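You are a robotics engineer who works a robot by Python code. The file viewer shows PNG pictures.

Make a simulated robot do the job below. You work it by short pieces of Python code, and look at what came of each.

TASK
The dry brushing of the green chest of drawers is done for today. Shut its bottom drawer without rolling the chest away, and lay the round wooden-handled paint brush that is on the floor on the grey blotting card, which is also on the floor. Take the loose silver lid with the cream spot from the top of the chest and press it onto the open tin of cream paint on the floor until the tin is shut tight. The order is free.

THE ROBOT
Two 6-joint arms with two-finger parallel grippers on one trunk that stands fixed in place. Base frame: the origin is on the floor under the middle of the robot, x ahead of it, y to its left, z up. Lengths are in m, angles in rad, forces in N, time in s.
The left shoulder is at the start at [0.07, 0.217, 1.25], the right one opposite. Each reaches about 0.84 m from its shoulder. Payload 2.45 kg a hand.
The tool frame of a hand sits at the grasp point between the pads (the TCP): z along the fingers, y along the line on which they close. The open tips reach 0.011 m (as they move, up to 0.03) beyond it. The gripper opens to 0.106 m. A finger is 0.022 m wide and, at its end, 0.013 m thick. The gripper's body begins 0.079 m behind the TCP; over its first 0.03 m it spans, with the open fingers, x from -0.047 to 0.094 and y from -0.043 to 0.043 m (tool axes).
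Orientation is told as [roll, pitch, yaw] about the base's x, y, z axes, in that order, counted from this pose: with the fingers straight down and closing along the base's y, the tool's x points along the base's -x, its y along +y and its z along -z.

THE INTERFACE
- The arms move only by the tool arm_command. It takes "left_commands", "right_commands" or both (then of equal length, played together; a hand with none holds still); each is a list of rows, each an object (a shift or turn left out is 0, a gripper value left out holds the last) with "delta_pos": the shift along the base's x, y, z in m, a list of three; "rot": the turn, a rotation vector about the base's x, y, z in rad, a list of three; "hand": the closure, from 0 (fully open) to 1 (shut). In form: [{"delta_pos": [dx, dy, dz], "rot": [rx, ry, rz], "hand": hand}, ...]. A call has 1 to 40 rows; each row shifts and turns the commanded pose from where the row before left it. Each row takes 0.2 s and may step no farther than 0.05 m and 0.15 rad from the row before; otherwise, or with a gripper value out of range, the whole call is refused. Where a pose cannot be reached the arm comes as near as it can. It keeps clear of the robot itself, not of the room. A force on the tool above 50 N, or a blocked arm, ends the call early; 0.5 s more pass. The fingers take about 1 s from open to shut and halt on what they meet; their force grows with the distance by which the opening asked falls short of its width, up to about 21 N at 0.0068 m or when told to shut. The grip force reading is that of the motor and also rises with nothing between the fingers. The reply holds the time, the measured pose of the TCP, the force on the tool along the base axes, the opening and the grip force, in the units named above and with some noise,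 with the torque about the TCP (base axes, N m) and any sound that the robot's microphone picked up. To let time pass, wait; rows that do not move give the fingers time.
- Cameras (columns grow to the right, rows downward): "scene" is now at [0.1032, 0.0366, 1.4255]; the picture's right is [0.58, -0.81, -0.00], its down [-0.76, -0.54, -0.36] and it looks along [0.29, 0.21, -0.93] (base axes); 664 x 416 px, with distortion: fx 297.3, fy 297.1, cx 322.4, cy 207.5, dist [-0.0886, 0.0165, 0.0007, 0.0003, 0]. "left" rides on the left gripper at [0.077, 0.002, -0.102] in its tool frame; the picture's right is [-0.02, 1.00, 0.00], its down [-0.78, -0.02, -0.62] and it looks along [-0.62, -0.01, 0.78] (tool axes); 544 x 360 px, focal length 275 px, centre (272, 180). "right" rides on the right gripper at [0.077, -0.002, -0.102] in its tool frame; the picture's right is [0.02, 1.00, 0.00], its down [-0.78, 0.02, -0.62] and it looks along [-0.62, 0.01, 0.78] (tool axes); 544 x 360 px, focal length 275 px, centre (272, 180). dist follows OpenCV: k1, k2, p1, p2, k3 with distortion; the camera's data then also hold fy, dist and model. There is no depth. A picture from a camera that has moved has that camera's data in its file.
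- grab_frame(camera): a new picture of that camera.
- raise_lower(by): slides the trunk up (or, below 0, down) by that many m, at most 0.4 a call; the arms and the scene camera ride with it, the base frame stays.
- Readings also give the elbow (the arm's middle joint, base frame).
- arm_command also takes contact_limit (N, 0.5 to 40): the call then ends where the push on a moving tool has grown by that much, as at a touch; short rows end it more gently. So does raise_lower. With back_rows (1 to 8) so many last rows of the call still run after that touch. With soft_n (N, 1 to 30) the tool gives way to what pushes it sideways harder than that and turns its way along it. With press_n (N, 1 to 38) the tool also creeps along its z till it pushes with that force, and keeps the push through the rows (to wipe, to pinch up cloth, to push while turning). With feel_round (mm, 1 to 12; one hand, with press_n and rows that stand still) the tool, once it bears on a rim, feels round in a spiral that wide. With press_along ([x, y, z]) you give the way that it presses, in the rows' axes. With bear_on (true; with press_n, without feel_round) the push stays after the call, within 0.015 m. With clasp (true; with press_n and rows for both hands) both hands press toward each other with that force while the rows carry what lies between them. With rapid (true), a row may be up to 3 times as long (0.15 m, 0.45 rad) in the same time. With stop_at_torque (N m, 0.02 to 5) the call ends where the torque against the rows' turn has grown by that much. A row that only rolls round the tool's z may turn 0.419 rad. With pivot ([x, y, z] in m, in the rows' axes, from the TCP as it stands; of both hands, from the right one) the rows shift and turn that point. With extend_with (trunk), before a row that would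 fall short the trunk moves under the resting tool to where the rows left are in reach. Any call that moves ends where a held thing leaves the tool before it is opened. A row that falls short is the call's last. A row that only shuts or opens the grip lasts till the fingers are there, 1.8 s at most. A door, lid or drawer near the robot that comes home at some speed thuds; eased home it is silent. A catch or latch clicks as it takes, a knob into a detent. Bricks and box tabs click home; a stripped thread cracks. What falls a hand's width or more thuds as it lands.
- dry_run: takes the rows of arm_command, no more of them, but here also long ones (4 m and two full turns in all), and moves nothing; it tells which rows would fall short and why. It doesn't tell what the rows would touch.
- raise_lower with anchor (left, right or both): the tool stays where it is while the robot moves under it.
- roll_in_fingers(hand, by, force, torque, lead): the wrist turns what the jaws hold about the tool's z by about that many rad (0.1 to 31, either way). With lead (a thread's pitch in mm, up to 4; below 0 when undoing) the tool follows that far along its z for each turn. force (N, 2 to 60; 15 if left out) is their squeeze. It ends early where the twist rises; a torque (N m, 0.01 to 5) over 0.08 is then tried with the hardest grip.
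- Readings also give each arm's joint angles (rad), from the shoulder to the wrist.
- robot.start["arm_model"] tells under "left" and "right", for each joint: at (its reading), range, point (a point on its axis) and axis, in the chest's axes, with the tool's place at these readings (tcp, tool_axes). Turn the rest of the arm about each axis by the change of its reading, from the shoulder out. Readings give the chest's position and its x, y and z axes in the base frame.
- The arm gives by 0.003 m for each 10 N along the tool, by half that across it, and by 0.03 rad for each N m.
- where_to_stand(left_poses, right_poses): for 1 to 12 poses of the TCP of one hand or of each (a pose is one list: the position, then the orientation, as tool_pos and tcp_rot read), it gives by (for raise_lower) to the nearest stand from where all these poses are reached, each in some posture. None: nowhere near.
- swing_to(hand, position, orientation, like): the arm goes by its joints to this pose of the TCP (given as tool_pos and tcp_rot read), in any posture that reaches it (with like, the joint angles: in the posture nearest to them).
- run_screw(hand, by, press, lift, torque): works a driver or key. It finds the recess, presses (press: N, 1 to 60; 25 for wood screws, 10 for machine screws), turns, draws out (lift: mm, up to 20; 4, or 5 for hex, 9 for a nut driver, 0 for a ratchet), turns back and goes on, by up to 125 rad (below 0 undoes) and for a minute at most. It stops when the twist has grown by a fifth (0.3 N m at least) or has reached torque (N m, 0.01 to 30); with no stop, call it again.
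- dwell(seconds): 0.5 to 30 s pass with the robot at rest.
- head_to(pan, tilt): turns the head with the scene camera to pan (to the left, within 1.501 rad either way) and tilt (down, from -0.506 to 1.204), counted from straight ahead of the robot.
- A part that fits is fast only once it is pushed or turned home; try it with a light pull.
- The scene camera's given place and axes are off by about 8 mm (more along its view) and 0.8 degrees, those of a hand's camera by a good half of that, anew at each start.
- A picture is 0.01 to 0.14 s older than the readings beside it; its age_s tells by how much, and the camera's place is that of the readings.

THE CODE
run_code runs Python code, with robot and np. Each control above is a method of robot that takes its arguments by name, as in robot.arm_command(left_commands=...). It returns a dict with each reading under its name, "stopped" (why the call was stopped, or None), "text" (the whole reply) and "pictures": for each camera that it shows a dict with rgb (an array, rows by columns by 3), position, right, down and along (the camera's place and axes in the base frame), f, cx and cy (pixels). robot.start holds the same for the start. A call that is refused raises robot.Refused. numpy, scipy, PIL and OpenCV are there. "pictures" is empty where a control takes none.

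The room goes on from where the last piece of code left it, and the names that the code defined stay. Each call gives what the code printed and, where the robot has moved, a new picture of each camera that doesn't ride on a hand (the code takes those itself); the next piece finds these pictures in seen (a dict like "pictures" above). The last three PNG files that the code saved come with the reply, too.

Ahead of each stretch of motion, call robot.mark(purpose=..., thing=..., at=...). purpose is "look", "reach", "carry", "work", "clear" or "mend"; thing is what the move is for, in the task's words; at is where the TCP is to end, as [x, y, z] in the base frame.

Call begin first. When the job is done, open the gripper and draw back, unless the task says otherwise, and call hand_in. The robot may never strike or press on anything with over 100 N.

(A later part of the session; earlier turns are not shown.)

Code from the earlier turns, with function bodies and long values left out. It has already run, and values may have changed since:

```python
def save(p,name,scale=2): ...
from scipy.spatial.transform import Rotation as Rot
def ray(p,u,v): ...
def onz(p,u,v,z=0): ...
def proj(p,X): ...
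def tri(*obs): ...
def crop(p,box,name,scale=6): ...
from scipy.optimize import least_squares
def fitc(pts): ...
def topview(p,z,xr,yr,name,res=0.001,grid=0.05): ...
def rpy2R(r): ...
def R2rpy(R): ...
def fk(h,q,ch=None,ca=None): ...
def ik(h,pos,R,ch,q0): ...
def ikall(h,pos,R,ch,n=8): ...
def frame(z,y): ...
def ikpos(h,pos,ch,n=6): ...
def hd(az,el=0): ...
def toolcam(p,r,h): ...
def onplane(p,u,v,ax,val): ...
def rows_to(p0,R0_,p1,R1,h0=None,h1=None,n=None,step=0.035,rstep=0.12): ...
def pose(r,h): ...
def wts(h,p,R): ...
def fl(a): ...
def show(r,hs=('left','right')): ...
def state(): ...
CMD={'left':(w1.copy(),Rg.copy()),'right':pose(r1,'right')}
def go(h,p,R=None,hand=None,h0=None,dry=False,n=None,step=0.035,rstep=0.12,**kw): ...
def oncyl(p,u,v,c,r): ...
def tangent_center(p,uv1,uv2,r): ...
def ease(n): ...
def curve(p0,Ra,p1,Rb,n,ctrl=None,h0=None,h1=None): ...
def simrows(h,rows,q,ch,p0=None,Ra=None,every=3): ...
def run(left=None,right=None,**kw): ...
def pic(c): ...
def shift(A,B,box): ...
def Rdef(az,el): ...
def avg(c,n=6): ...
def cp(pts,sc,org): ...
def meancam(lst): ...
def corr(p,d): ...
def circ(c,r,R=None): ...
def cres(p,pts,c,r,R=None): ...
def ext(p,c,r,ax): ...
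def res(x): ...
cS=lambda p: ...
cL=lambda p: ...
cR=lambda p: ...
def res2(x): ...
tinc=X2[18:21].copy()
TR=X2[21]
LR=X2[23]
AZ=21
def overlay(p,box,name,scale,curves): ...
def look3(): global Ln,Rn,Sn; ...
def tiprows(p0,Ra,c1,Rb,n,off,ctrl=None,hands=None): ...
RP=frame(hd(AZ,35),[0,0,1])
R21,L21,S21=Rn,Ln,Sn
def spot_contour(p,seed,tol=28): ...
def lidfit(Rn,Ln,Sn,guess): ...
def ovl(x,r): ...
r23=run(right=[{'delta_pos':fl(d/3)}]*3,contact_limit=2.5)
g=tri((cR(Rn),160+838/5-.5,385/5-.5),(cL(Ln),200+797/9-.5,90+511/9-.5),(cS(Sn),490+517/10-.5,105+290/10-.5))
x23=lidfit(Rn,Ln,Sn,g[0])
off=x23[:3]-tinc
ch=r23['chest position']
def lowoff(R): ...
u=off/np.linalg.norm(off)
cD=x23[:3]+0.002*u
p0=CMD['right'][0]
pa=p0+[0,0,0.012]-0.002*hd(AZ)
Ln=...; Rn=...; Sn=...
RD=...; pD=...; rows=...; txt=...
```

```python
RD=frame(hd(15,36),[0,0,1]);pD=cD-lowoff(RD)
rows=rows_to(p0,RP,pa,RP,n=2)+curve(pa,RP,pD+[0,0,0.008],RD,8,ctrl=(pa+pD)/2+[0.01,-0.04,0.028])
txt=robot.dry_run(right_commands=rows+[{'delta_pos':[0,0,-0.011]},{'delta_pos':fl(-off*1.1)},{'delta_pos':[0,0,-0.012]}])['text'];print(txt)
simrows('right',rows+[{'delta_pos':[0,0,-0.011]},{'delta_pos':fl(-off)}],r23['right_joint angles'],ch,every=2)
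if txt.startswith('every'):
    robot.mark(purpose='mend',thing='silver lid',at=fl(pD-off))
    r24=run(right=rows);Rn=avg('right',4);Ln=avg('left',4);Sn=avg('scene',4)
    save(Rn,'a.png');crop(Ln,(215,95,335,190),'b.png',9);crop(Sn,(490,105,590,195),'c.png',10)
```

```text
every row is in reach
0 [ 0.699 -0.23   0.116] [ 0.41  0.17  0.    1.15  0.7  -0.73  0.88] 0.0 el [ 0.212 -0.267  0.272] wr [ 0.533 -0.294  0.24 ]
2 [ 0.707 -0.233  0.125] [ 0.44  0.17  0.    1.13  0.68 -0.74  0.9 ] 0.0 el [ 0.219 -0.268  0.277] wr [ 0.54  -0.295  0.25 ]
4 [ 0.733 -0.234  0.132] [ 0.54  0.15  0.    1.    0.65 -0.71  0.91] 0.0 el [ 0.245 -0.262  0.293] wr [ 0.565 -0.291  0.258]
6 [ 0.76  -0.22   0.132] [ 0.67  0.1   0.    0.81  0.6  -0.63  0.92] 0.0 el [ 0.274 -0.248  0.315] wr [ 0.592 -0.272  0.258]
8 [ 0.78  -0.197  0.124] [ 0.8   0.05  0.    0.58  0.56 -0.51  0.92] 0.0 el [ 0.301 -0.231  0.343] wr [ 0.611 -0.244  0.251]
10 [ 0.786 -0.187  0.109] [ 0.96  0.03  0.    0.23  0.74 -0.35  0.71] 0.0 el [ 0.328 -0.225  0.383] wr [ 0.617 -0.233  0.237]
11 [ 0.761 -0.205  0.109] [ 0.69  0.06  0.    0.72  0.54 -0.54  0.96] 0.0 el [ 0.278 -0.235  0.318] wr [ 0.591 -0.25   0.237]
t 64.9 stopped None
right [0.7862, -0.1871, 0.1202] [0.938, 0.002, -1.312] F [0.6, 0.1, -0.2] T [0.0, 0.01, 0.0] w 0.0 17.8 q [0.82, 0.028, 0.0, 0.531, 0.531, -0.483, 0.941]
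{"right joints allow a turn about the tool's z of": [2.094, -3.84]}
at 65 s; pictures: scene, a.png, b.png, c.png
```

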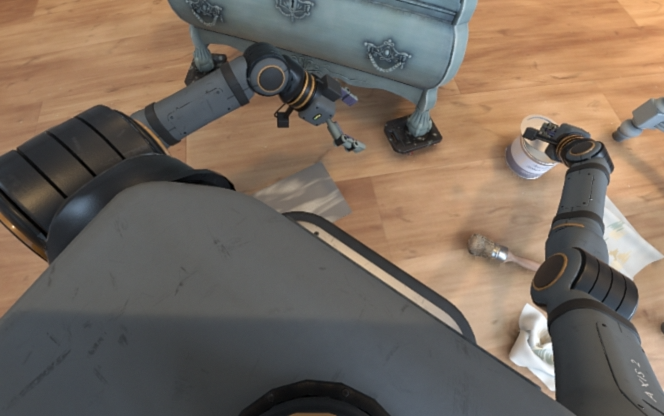

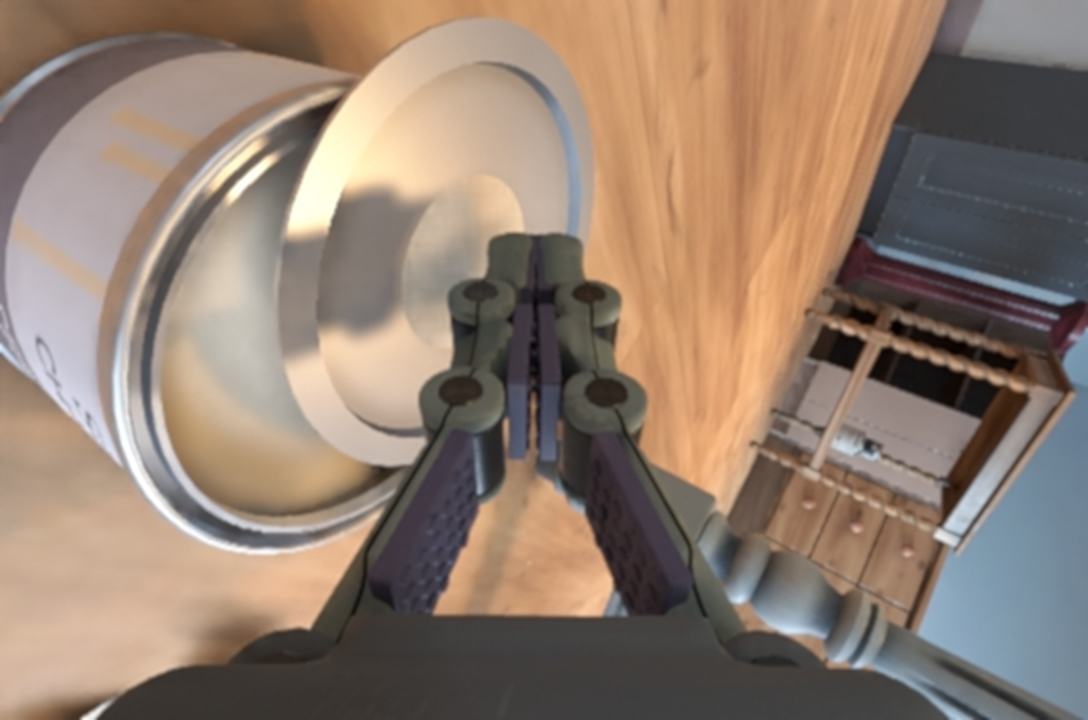

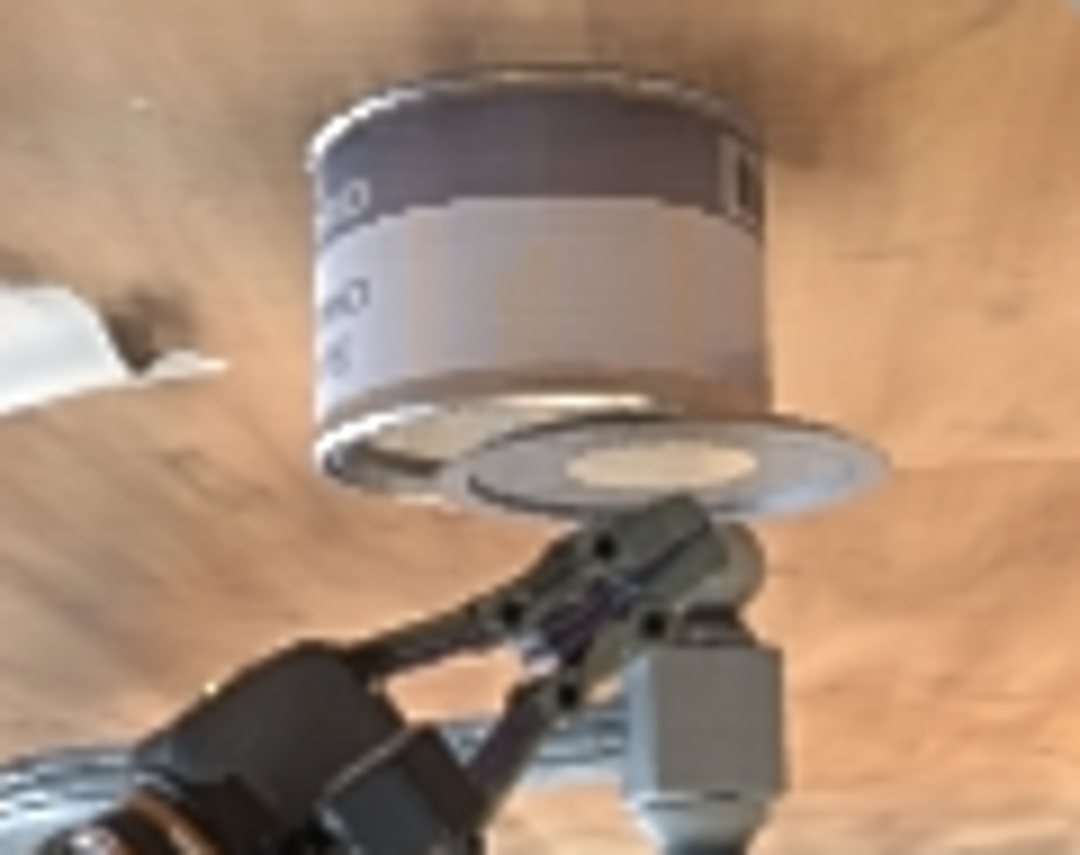

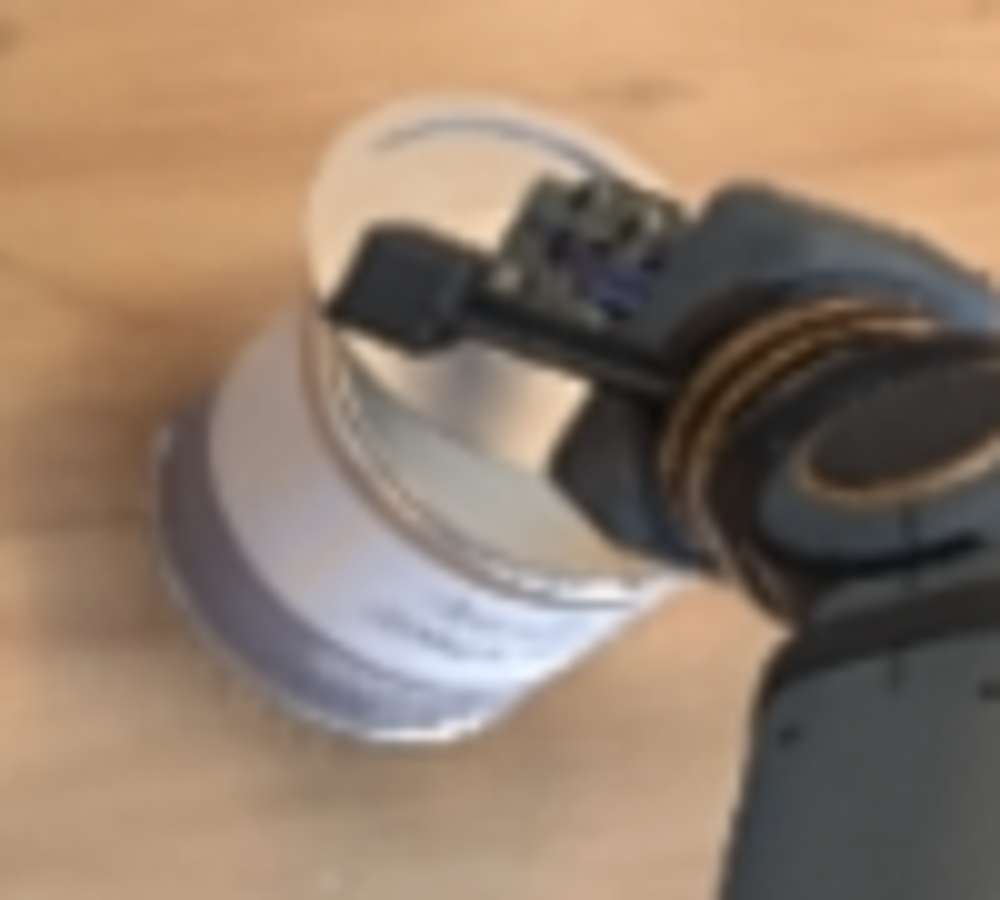

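```python
R24,L24,S24=Rn,Ln,Sn
cv=[(circ(tinc-[0,0,.001],TR),(255,0,0)),(circ(tinc,0.054),(255,0,255)),(circ(np.r_[tinc[:2],.001],TR),(255,0,0)),(circ(x23[:3]+[0,0,0.004],LR),(0,255,0)),(circ(x23[:3],0.0254),(0,0,255))]
overlay(cR(Rn),(0,0,310,290),'a.png',4,cv)
topview(cR(Rn),0.0834,(0.70,0.87),(-0.28,-0.11),'b.png',0.00017,0.01)
topview(cR(Rn),0.090,(0.70,0.87),(-0.28,-0.11),'c.png',0.00017,0.01)
```

```text
at 65 s; pictures: a.png, b.png, c.png
```

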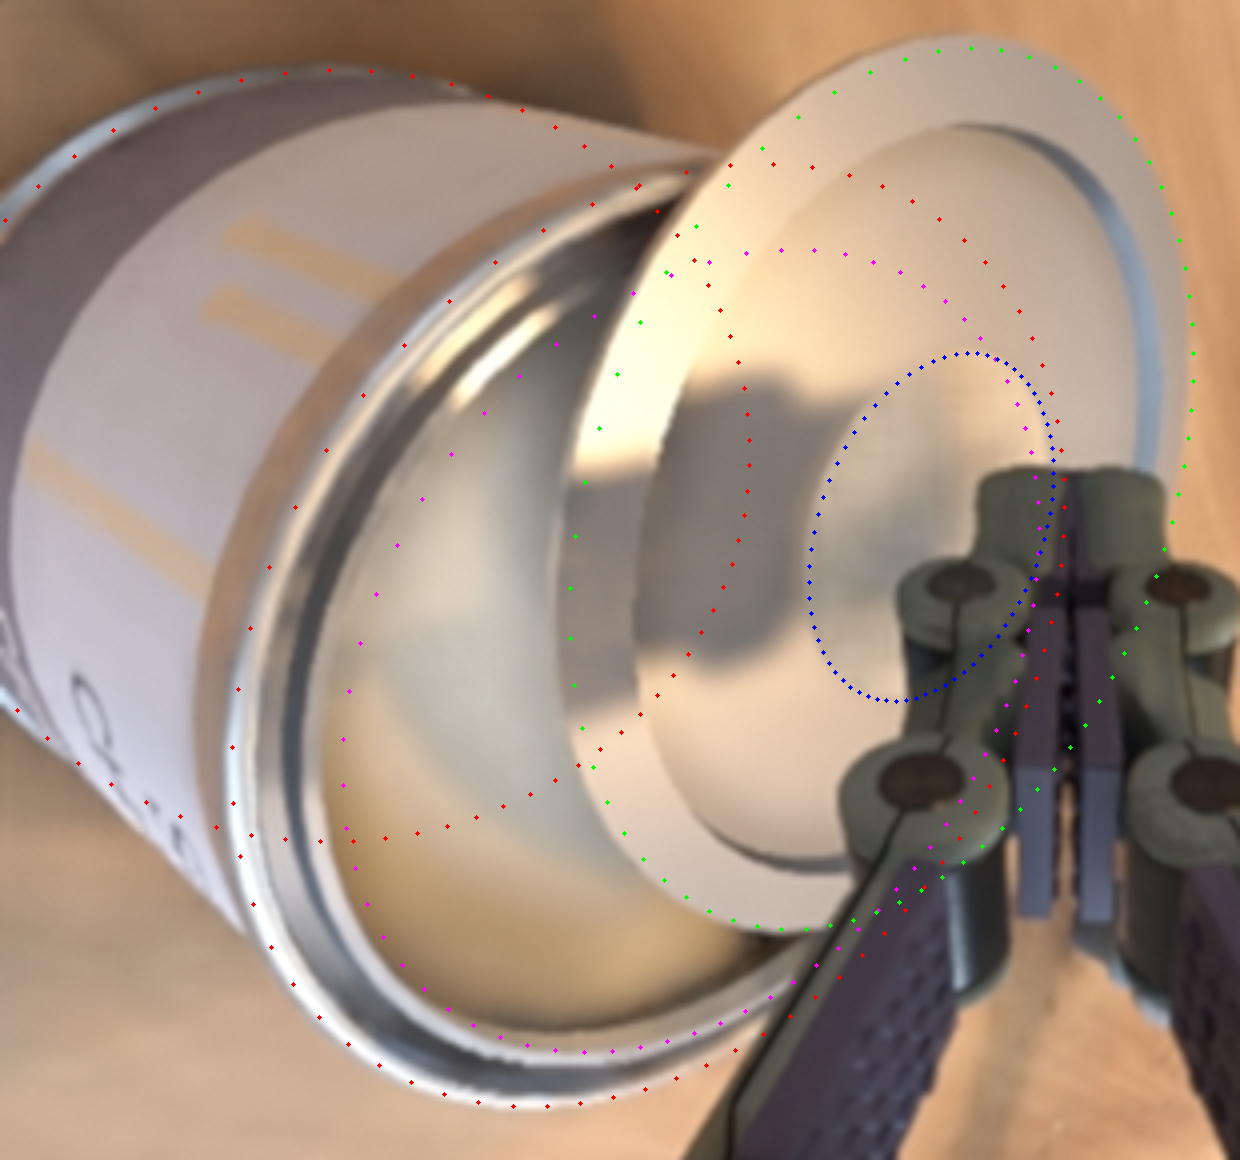

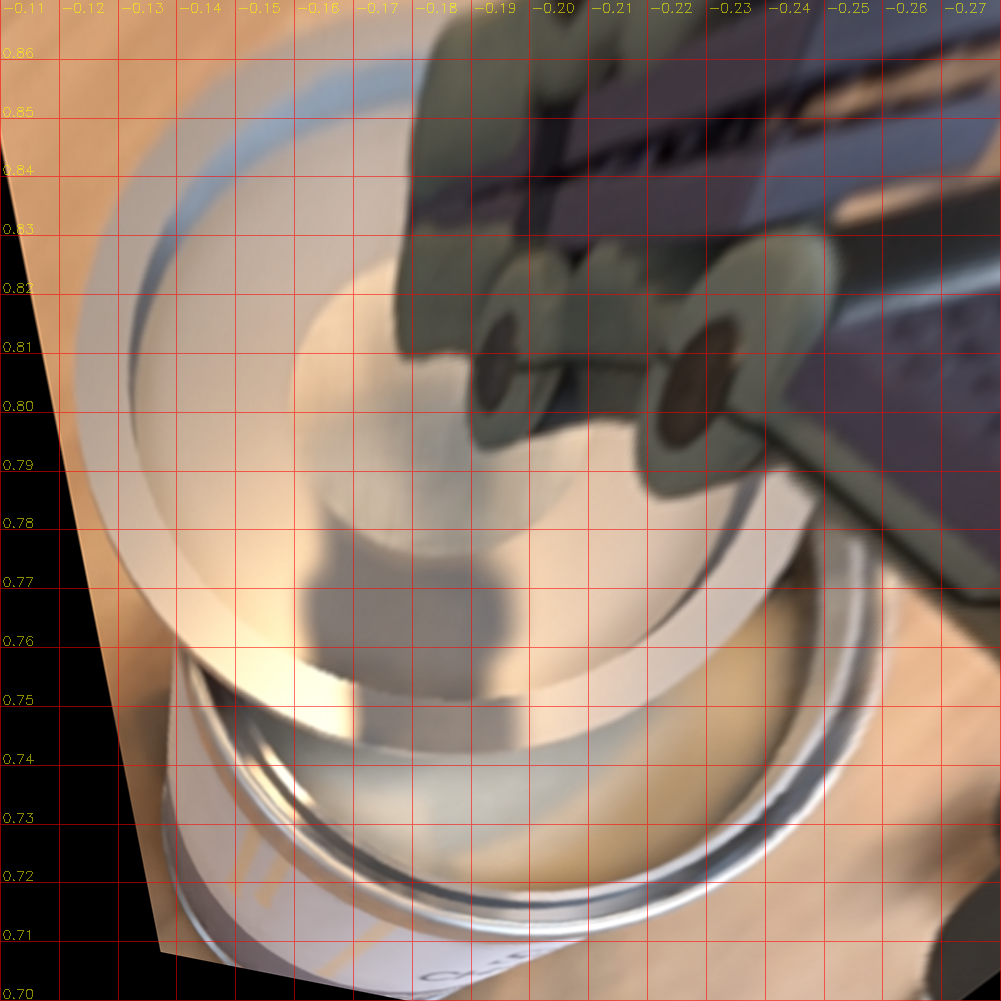

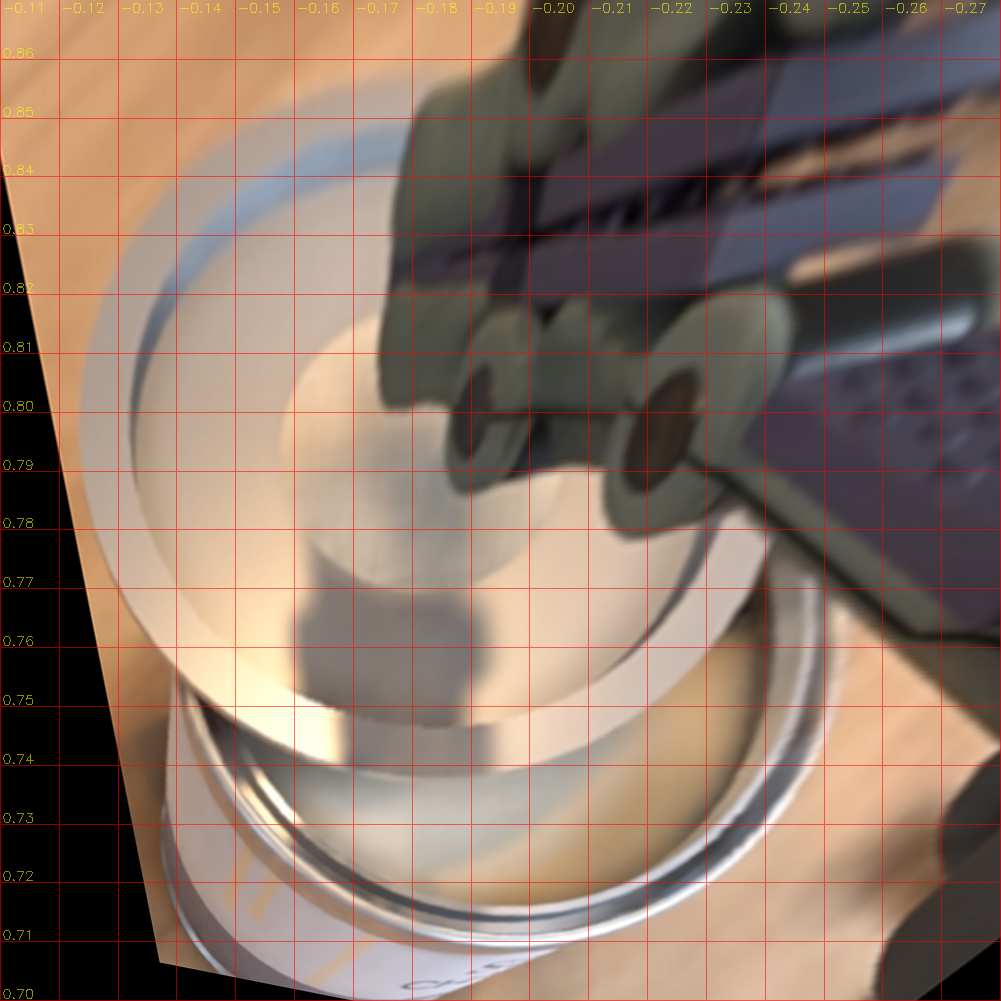

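```python
r25=run(right=[{'delta_pos':[0,0,-0.003]}]*2+[{'delta_pos':[0,0,-0.001]}]*5,contact_limit=2.0)
R25=avg('right',3);save(R25,'c.png')
if r25['stopped']:
    r26=run(right=[{}]*2+[{'delta_pos':fl(-0.002*u)}]*5,press_n=3.0,press_along=[0,0,-1]);print(r26['text'][:300])
    Rn=avg('right',4);Ln=avg('left',4);save(Rn,'a.png');crop(Ln,(215,95,335,190),'b.png',9)
```

```text
t 66.1 stopped stopped in row 4 (right hand): the force on the tool changed by as much as was asked; the commanded pose now lies on the row's line, as far along as the tool got
right [0.7865, -0.1872, 0.1145] [0.942, 0.002, -1.311] F [1.5, -0.8, 1.7] T [0.01, -0.01, -0.08] w 0.0 17.2 q [0.841, 0.026, 0.0, 0.475, 0.564, -0.452, 0.904]
{"right joints allow a turn about the tool's z of": [2.094, -3.84], 'stopped in row 4 (right hand)': "the force on the tool changed by as much as was asked; the commanded pose now lies on the row's line, as far along as the tool got"}
t 68.1 stopped None
right [0.7787, -0.1924, 0.1155] [0.942, 0.005, -1.313] F [0.4, 0.9, 2.6] T [0.03, -0.02, 0.0] w 0.0 17.1 q [0.77, 0.035, 0.0, 0.6, 0.531, -0.499, 0.951]
{"right joints allow a turn about the tool's z of": [2.094, -3.84]}
time_s: 68.1
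left_tool_pos: [0.4399, 0.1955, 0.2199]
left_tcp_rot: [-0.003, -0.786, -0.87]
left_wrist_force: [0.0, 0.2, -0.4]
left_torque: [0.02, 0.01, -0.03]
left_grip_width: 0.1058
left_grip_force: 0.0
left_joint angles: [-0.269, 0.885, 0.0, 2.231, 1.166, -1.007, -0.436]
left_elbow: [0.0483, 0.447
at 68 s; pictures: scene, c.png, a.png, b.png
```

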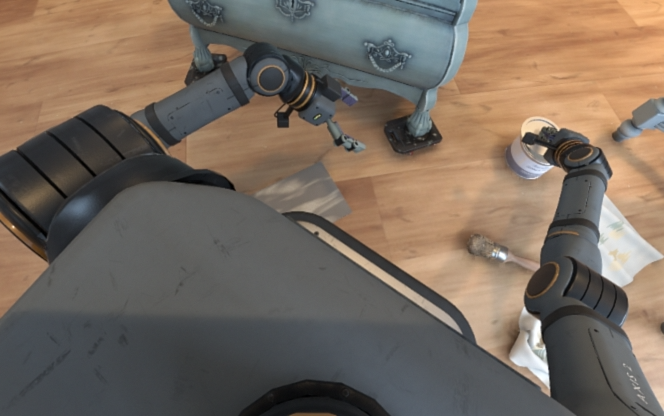

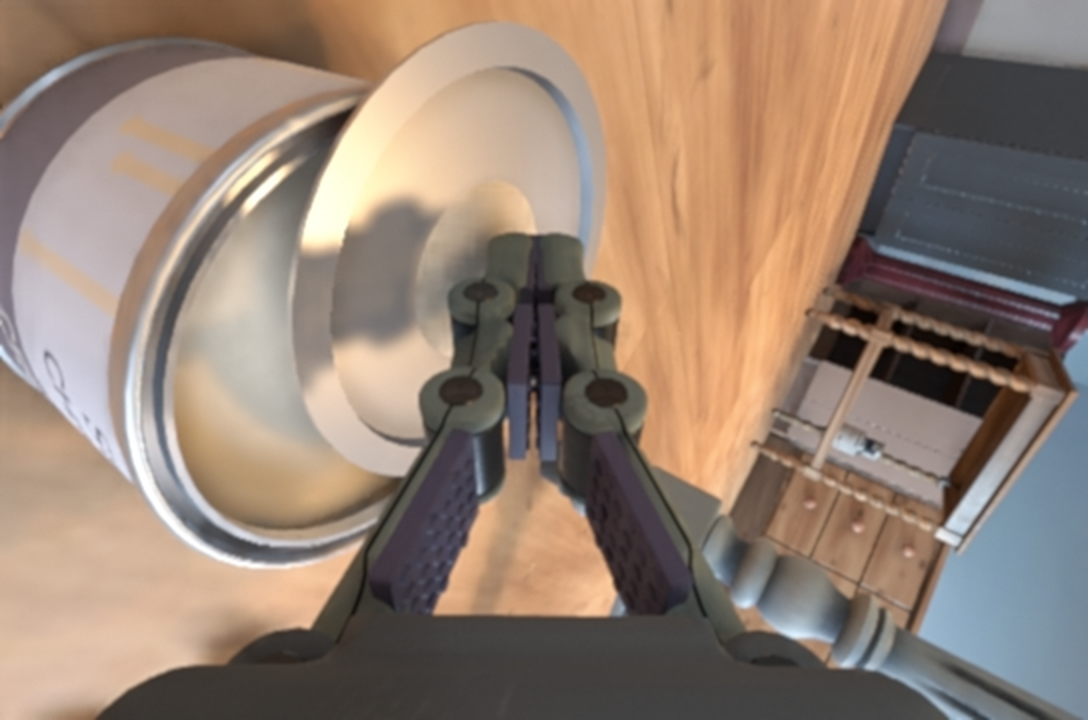

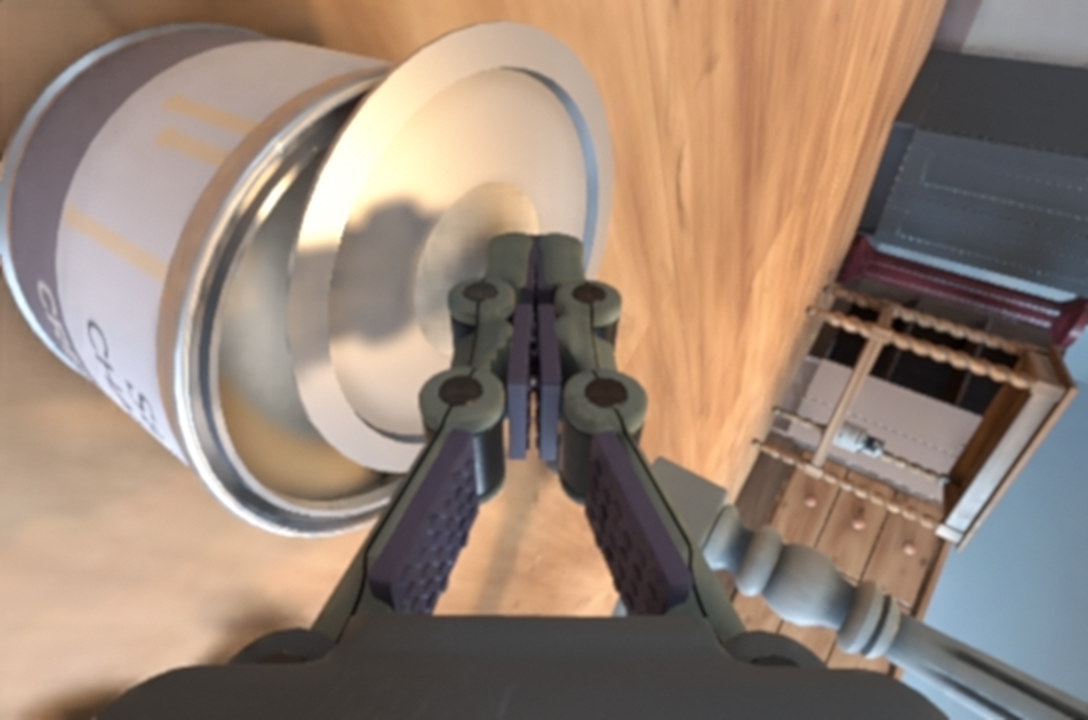

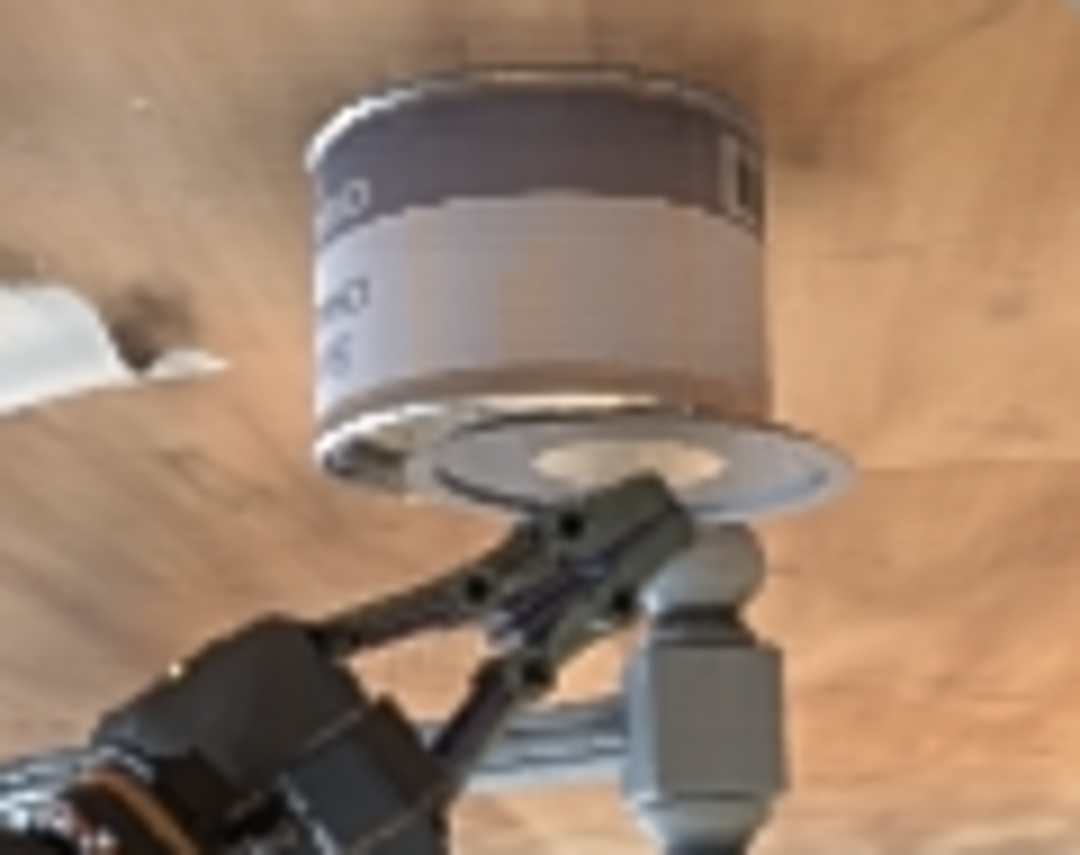

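```python
R26=Rn
target=np.array(r25['right_tool_pos'])-[0.025,0.0178,0];d=target-np.array(r26['right_tool_pos']);d[2]=0;print(d)
d=d-0.0007*u
r27=run(right=[{'delta_pos':fl(d*0.125)}]*6+[{'delta_pos':fl(d*0.05)}]*5,press_n=3.0,press_along=[0,0,-1])
Rn=avg('right',4);Ln=avg('left',4);Sn=avg('scene',4);crop(Rn,(20,0,330,260),'a.png',4);crop(Ln,(215,95,335,190),'b.png',9);crop(Sn,(490,105,590,195),'c.png',10)
print(shift(L21,Ln,(252,100,298,130)))
```

```text
[-0.0172 -0.0126  0.    ]
t 70.7 stopped None
right [0.7596, -0.2039, 0.1139] [0.942, 0.007, -1.313] F [0.1, 1.1, 3.2] T [0.08, -0.03, -0.01] w 0.0 17.7 q [0.656, 0.061, 0.0, 0.785, 0.515, -0.571, 0.993]
{"right joints allow a turn about the tool's z of": [1.92, -4.014]}
(-0.125, -0.125, 0.97)
at 71 s; pictures: scene, a.png, b.png, c.png
```

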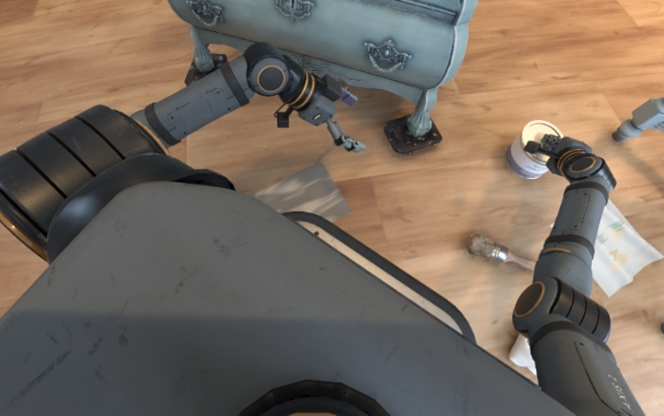

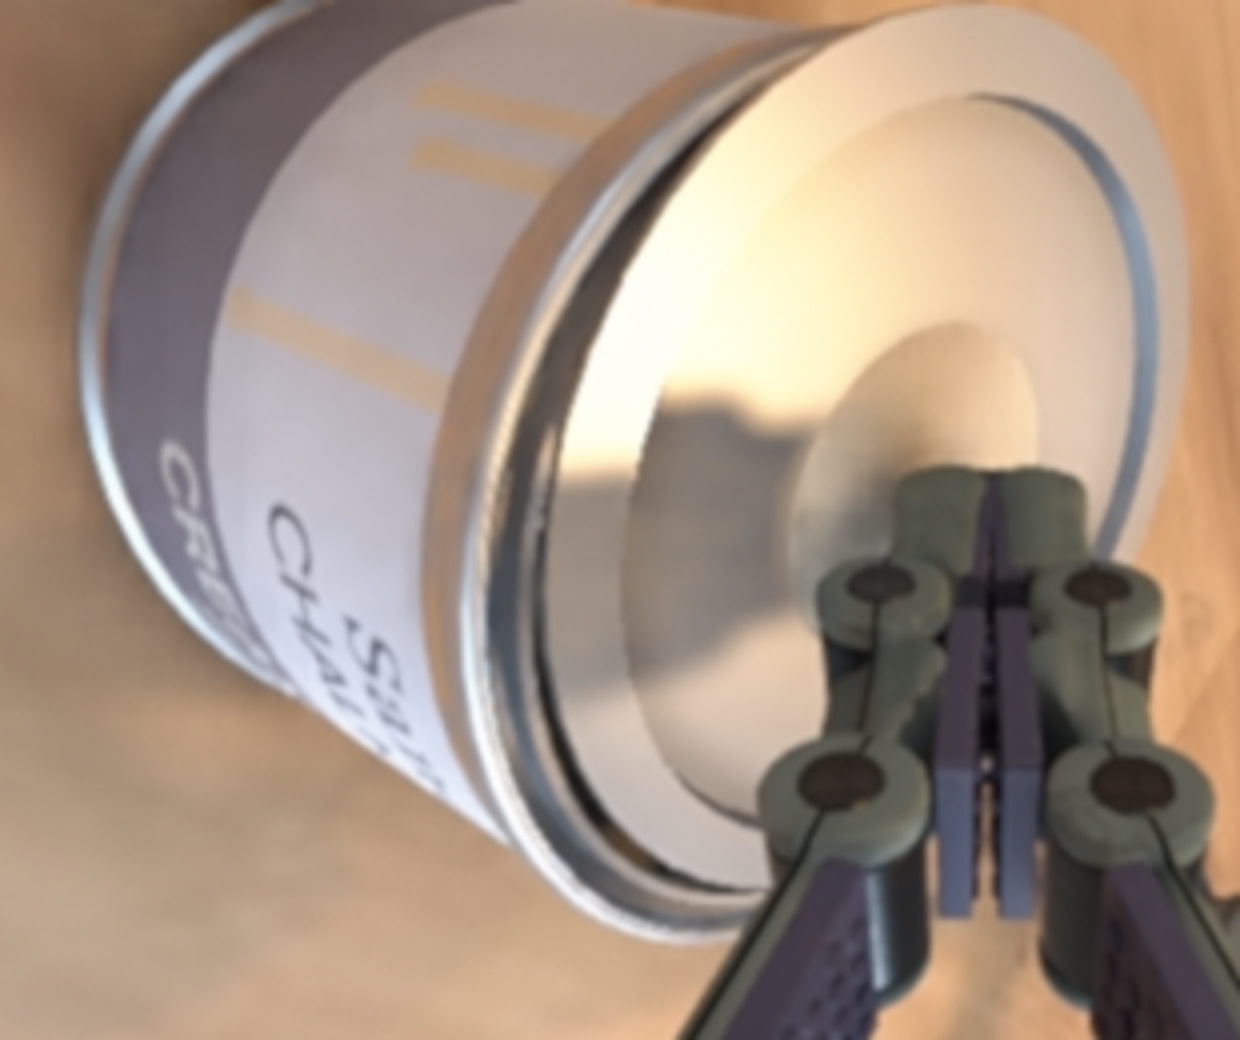

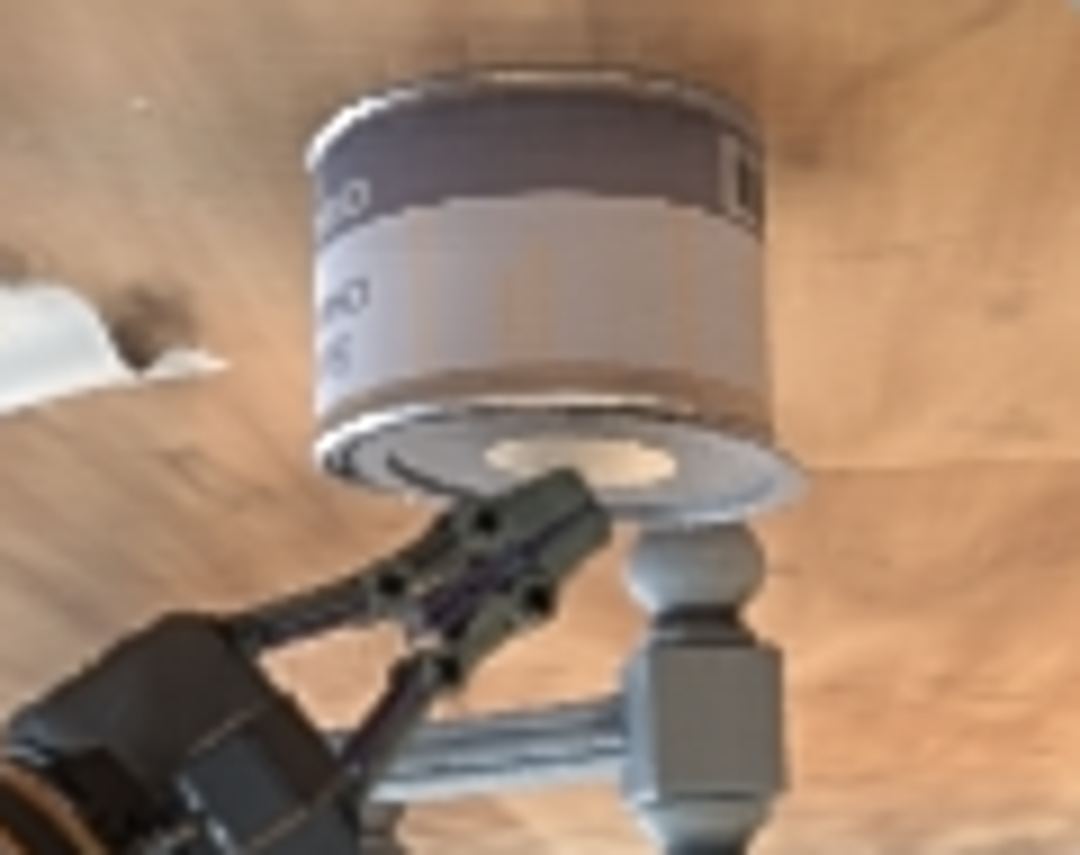

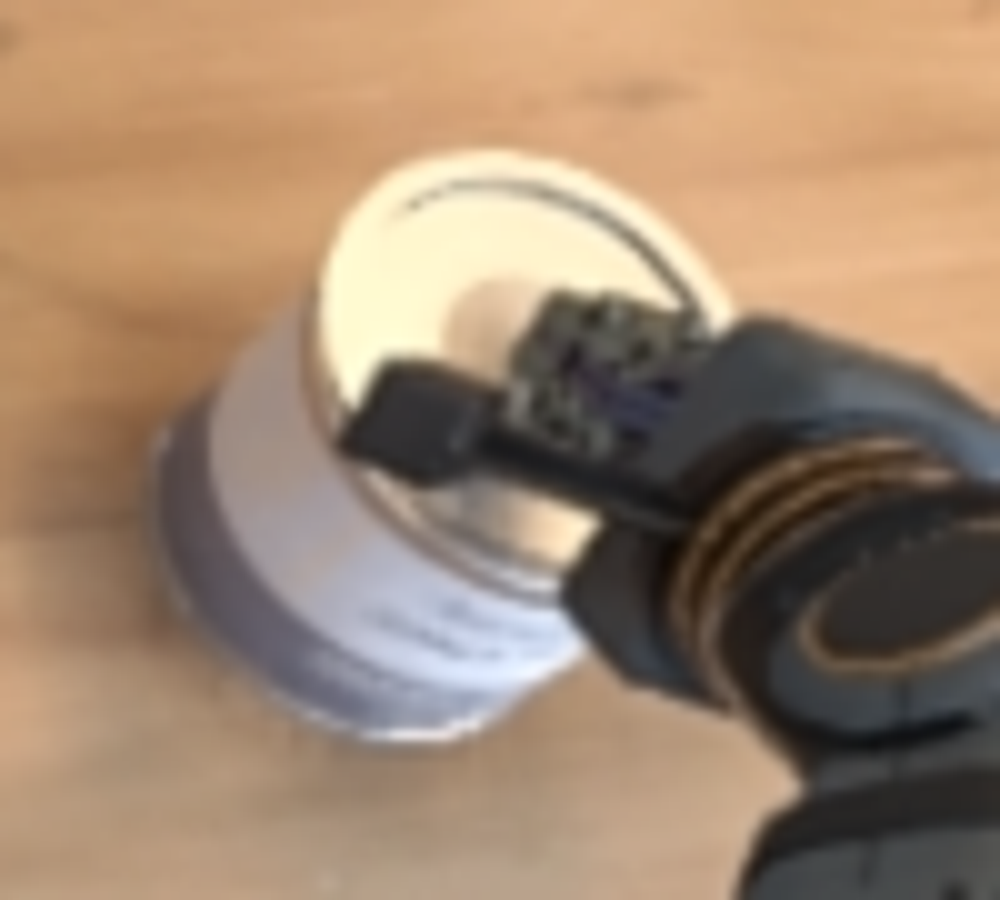

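```python
R27,L27,S27=Rn,Ln,Sn
fo=cp([(980,3),(880,15),(790,70),(700,160),(625,275),(570,410),(545,560),(555,700),(600,805),(680,870),(750,890),(1060,25),(1130,95),(1178,210),(1191,330),(1175,470),(1150,560)],4,[20,0])
fi=cp([(980,95),(900,110),(820,165),(665,380),(632,500),(624,610),(650,730),(700,800),(755,828),(1050,113),(1110,170),(1148,260),(1160,350),(1148,460),(1120,550)],4,[20,0])
to=cp([(830,32),(740,68),(640,150),(560,255),(500,390),(465,540),(463,680),(490,800),(550,890),(620,935),(690,946),(750,932)],4,[20,0])
tb_=cp([(265,2),(180,70),(115,170),(82,290),(82,410),(115,530),(180,625),(240,672)],4,[20,0])
fL=cp([(355,455),(385,425),(470,408),(600,410),(720,432),(790,462),(807,485),(780,512),(690,527),(410,492)],9,[215,95])
fS=cp([(320,290),(340,215),(400,168),(480,149),(570,165),(660,228),(725,305),(332,370)],10,[490,105])
def fullfit(R_,L_,S_,fo,fi,to,tb_,fL,fS,g):
    def f(x):
        Rm=Rot.from_rotvec([x[3],x[4],0]).as_matrix();p=cR(R_);p['position']=p['position']+x[6:9]
        o=[cres(p,fo,x[:3]-[0,0,0.0003],LR,Rm),cres(p,fi,x[:3],x[5],Rm),cres(p,to,tinc-[0,0,.001],TR),cres(p,tb_,np.r_[tinc[:2],.001],TR),x[6:9]/0.001]
        if fL is not None:o.append(cres(cL(L_),fL,x[:3],LR,Rm))
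        if fS is not None:o.append(cres(cS(S_),fS,x[:3],LR,Rm))
        return np.concatenate(o)
    s=least_squares(f,np.r_[g,0,0,0.051,0,0,0],x_scale=[.001]*3+[.02]*2+[.001]*4,loss='soft_l1')
    print('lid top rel',s.x[:3]-tinc,'normal',Rot.from_rotvec([s.x[3],s.x[4],0]).as_matrix()[:,2],'ri',s.x[5],'cam',s.x[6:],'rms',np.sqrt(np.mean(s.fun**2)));return s.x
y27=fullfit(R27,L27,S27,fo,fi,to,tb_,fL,fS,tinc+[0.006,0.004,0.006])
T,R=pose(r27,'right');print('finger rel',T+lowoff(R)-tinc)
```

```text
lid top rel [0.0063 0.0056 0.0048] normal [-0.0772 -0.0335  0.9965] ri 0.05121630165385331 cam [ 0.001   0.0015 -0.0022] rms 0.8418694070062374
finger rel [0.0003 0.0021 0.0042]
at 71 s; pictures: none, as the robot has not moved
```

```python
p0=pose(r27,'right')[0];CMD['right']=(p0,RD)
pE=np.array([0.785,-0.188,0.119])
rows=[{'delta_pos':[0,0,0.005]}]+curve(p0+[0,0,0.005],RD,pE,RD,4,ctrl=(p0+pE)/2+[0,-0.002,0.008])
txt=robot.dry_run(right_commands=rows+[{'delta_pos':[0,0,-0.008]}])['text'];print(txt)
if txt.startswith('every'):
    robot.mark(purpose='mend',thing='silver lid',at=[0.779,-0.1935,0.113])
    r=run(right=rows)
    r28=run(right=[{'delta_pos':[0,0,-0.0012]}]*7,contact_limit=2.0)
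    Rn=avg('right',4);Ln=avg('left',4);Sn=avg('scene',4);crop(Rn,(0,0,310,290),'a.png',4);crop(Ln,(215,95,335,190),'b.png',9);crop(Sn,(490,105,590,195),'c.png',10)
```

```text
every row is in reach
t 72.2 stopped None
right [0.7858, -0.189, 0.1167] [0.941, 0.004, -1.313] F [0.0, 0.7, 0.3] T [0.02, 0.0, -0.01] w 0.0 17.8 q [0.831, 0.03, 0.0, 0.503, 0.553, -0.468, 0.92]
{"right joints allow a turn about the tool's z of": [2.094, -3.84]}
t 73.7 stopped stopped in row 5 (right hand): the force on the tool changed by as much as was asked; the commanded pose now lies on the row's line, as far along as the tool got
right [0.7861, -0.1887, 0.1151] [0.941, 0.004, -1.313] F [0.3, -0.3, 1.6] T [0.02, -0.03, 0.02] w 0.0 17.7 q [0.84, 0.03, 0.0, 0.48, 0.571, -0.456, 0.901]
{"right joints allow a turn about the tool's z of": [2.094, -3.84], 'stopped in row 5 (right hand)': "the force on the tool changed by as much as was asked; the commanded pose now lies on the row's line, as far along as the tool got"}
at 74 s; pictures: scene, a.png, b.png, c.png
```

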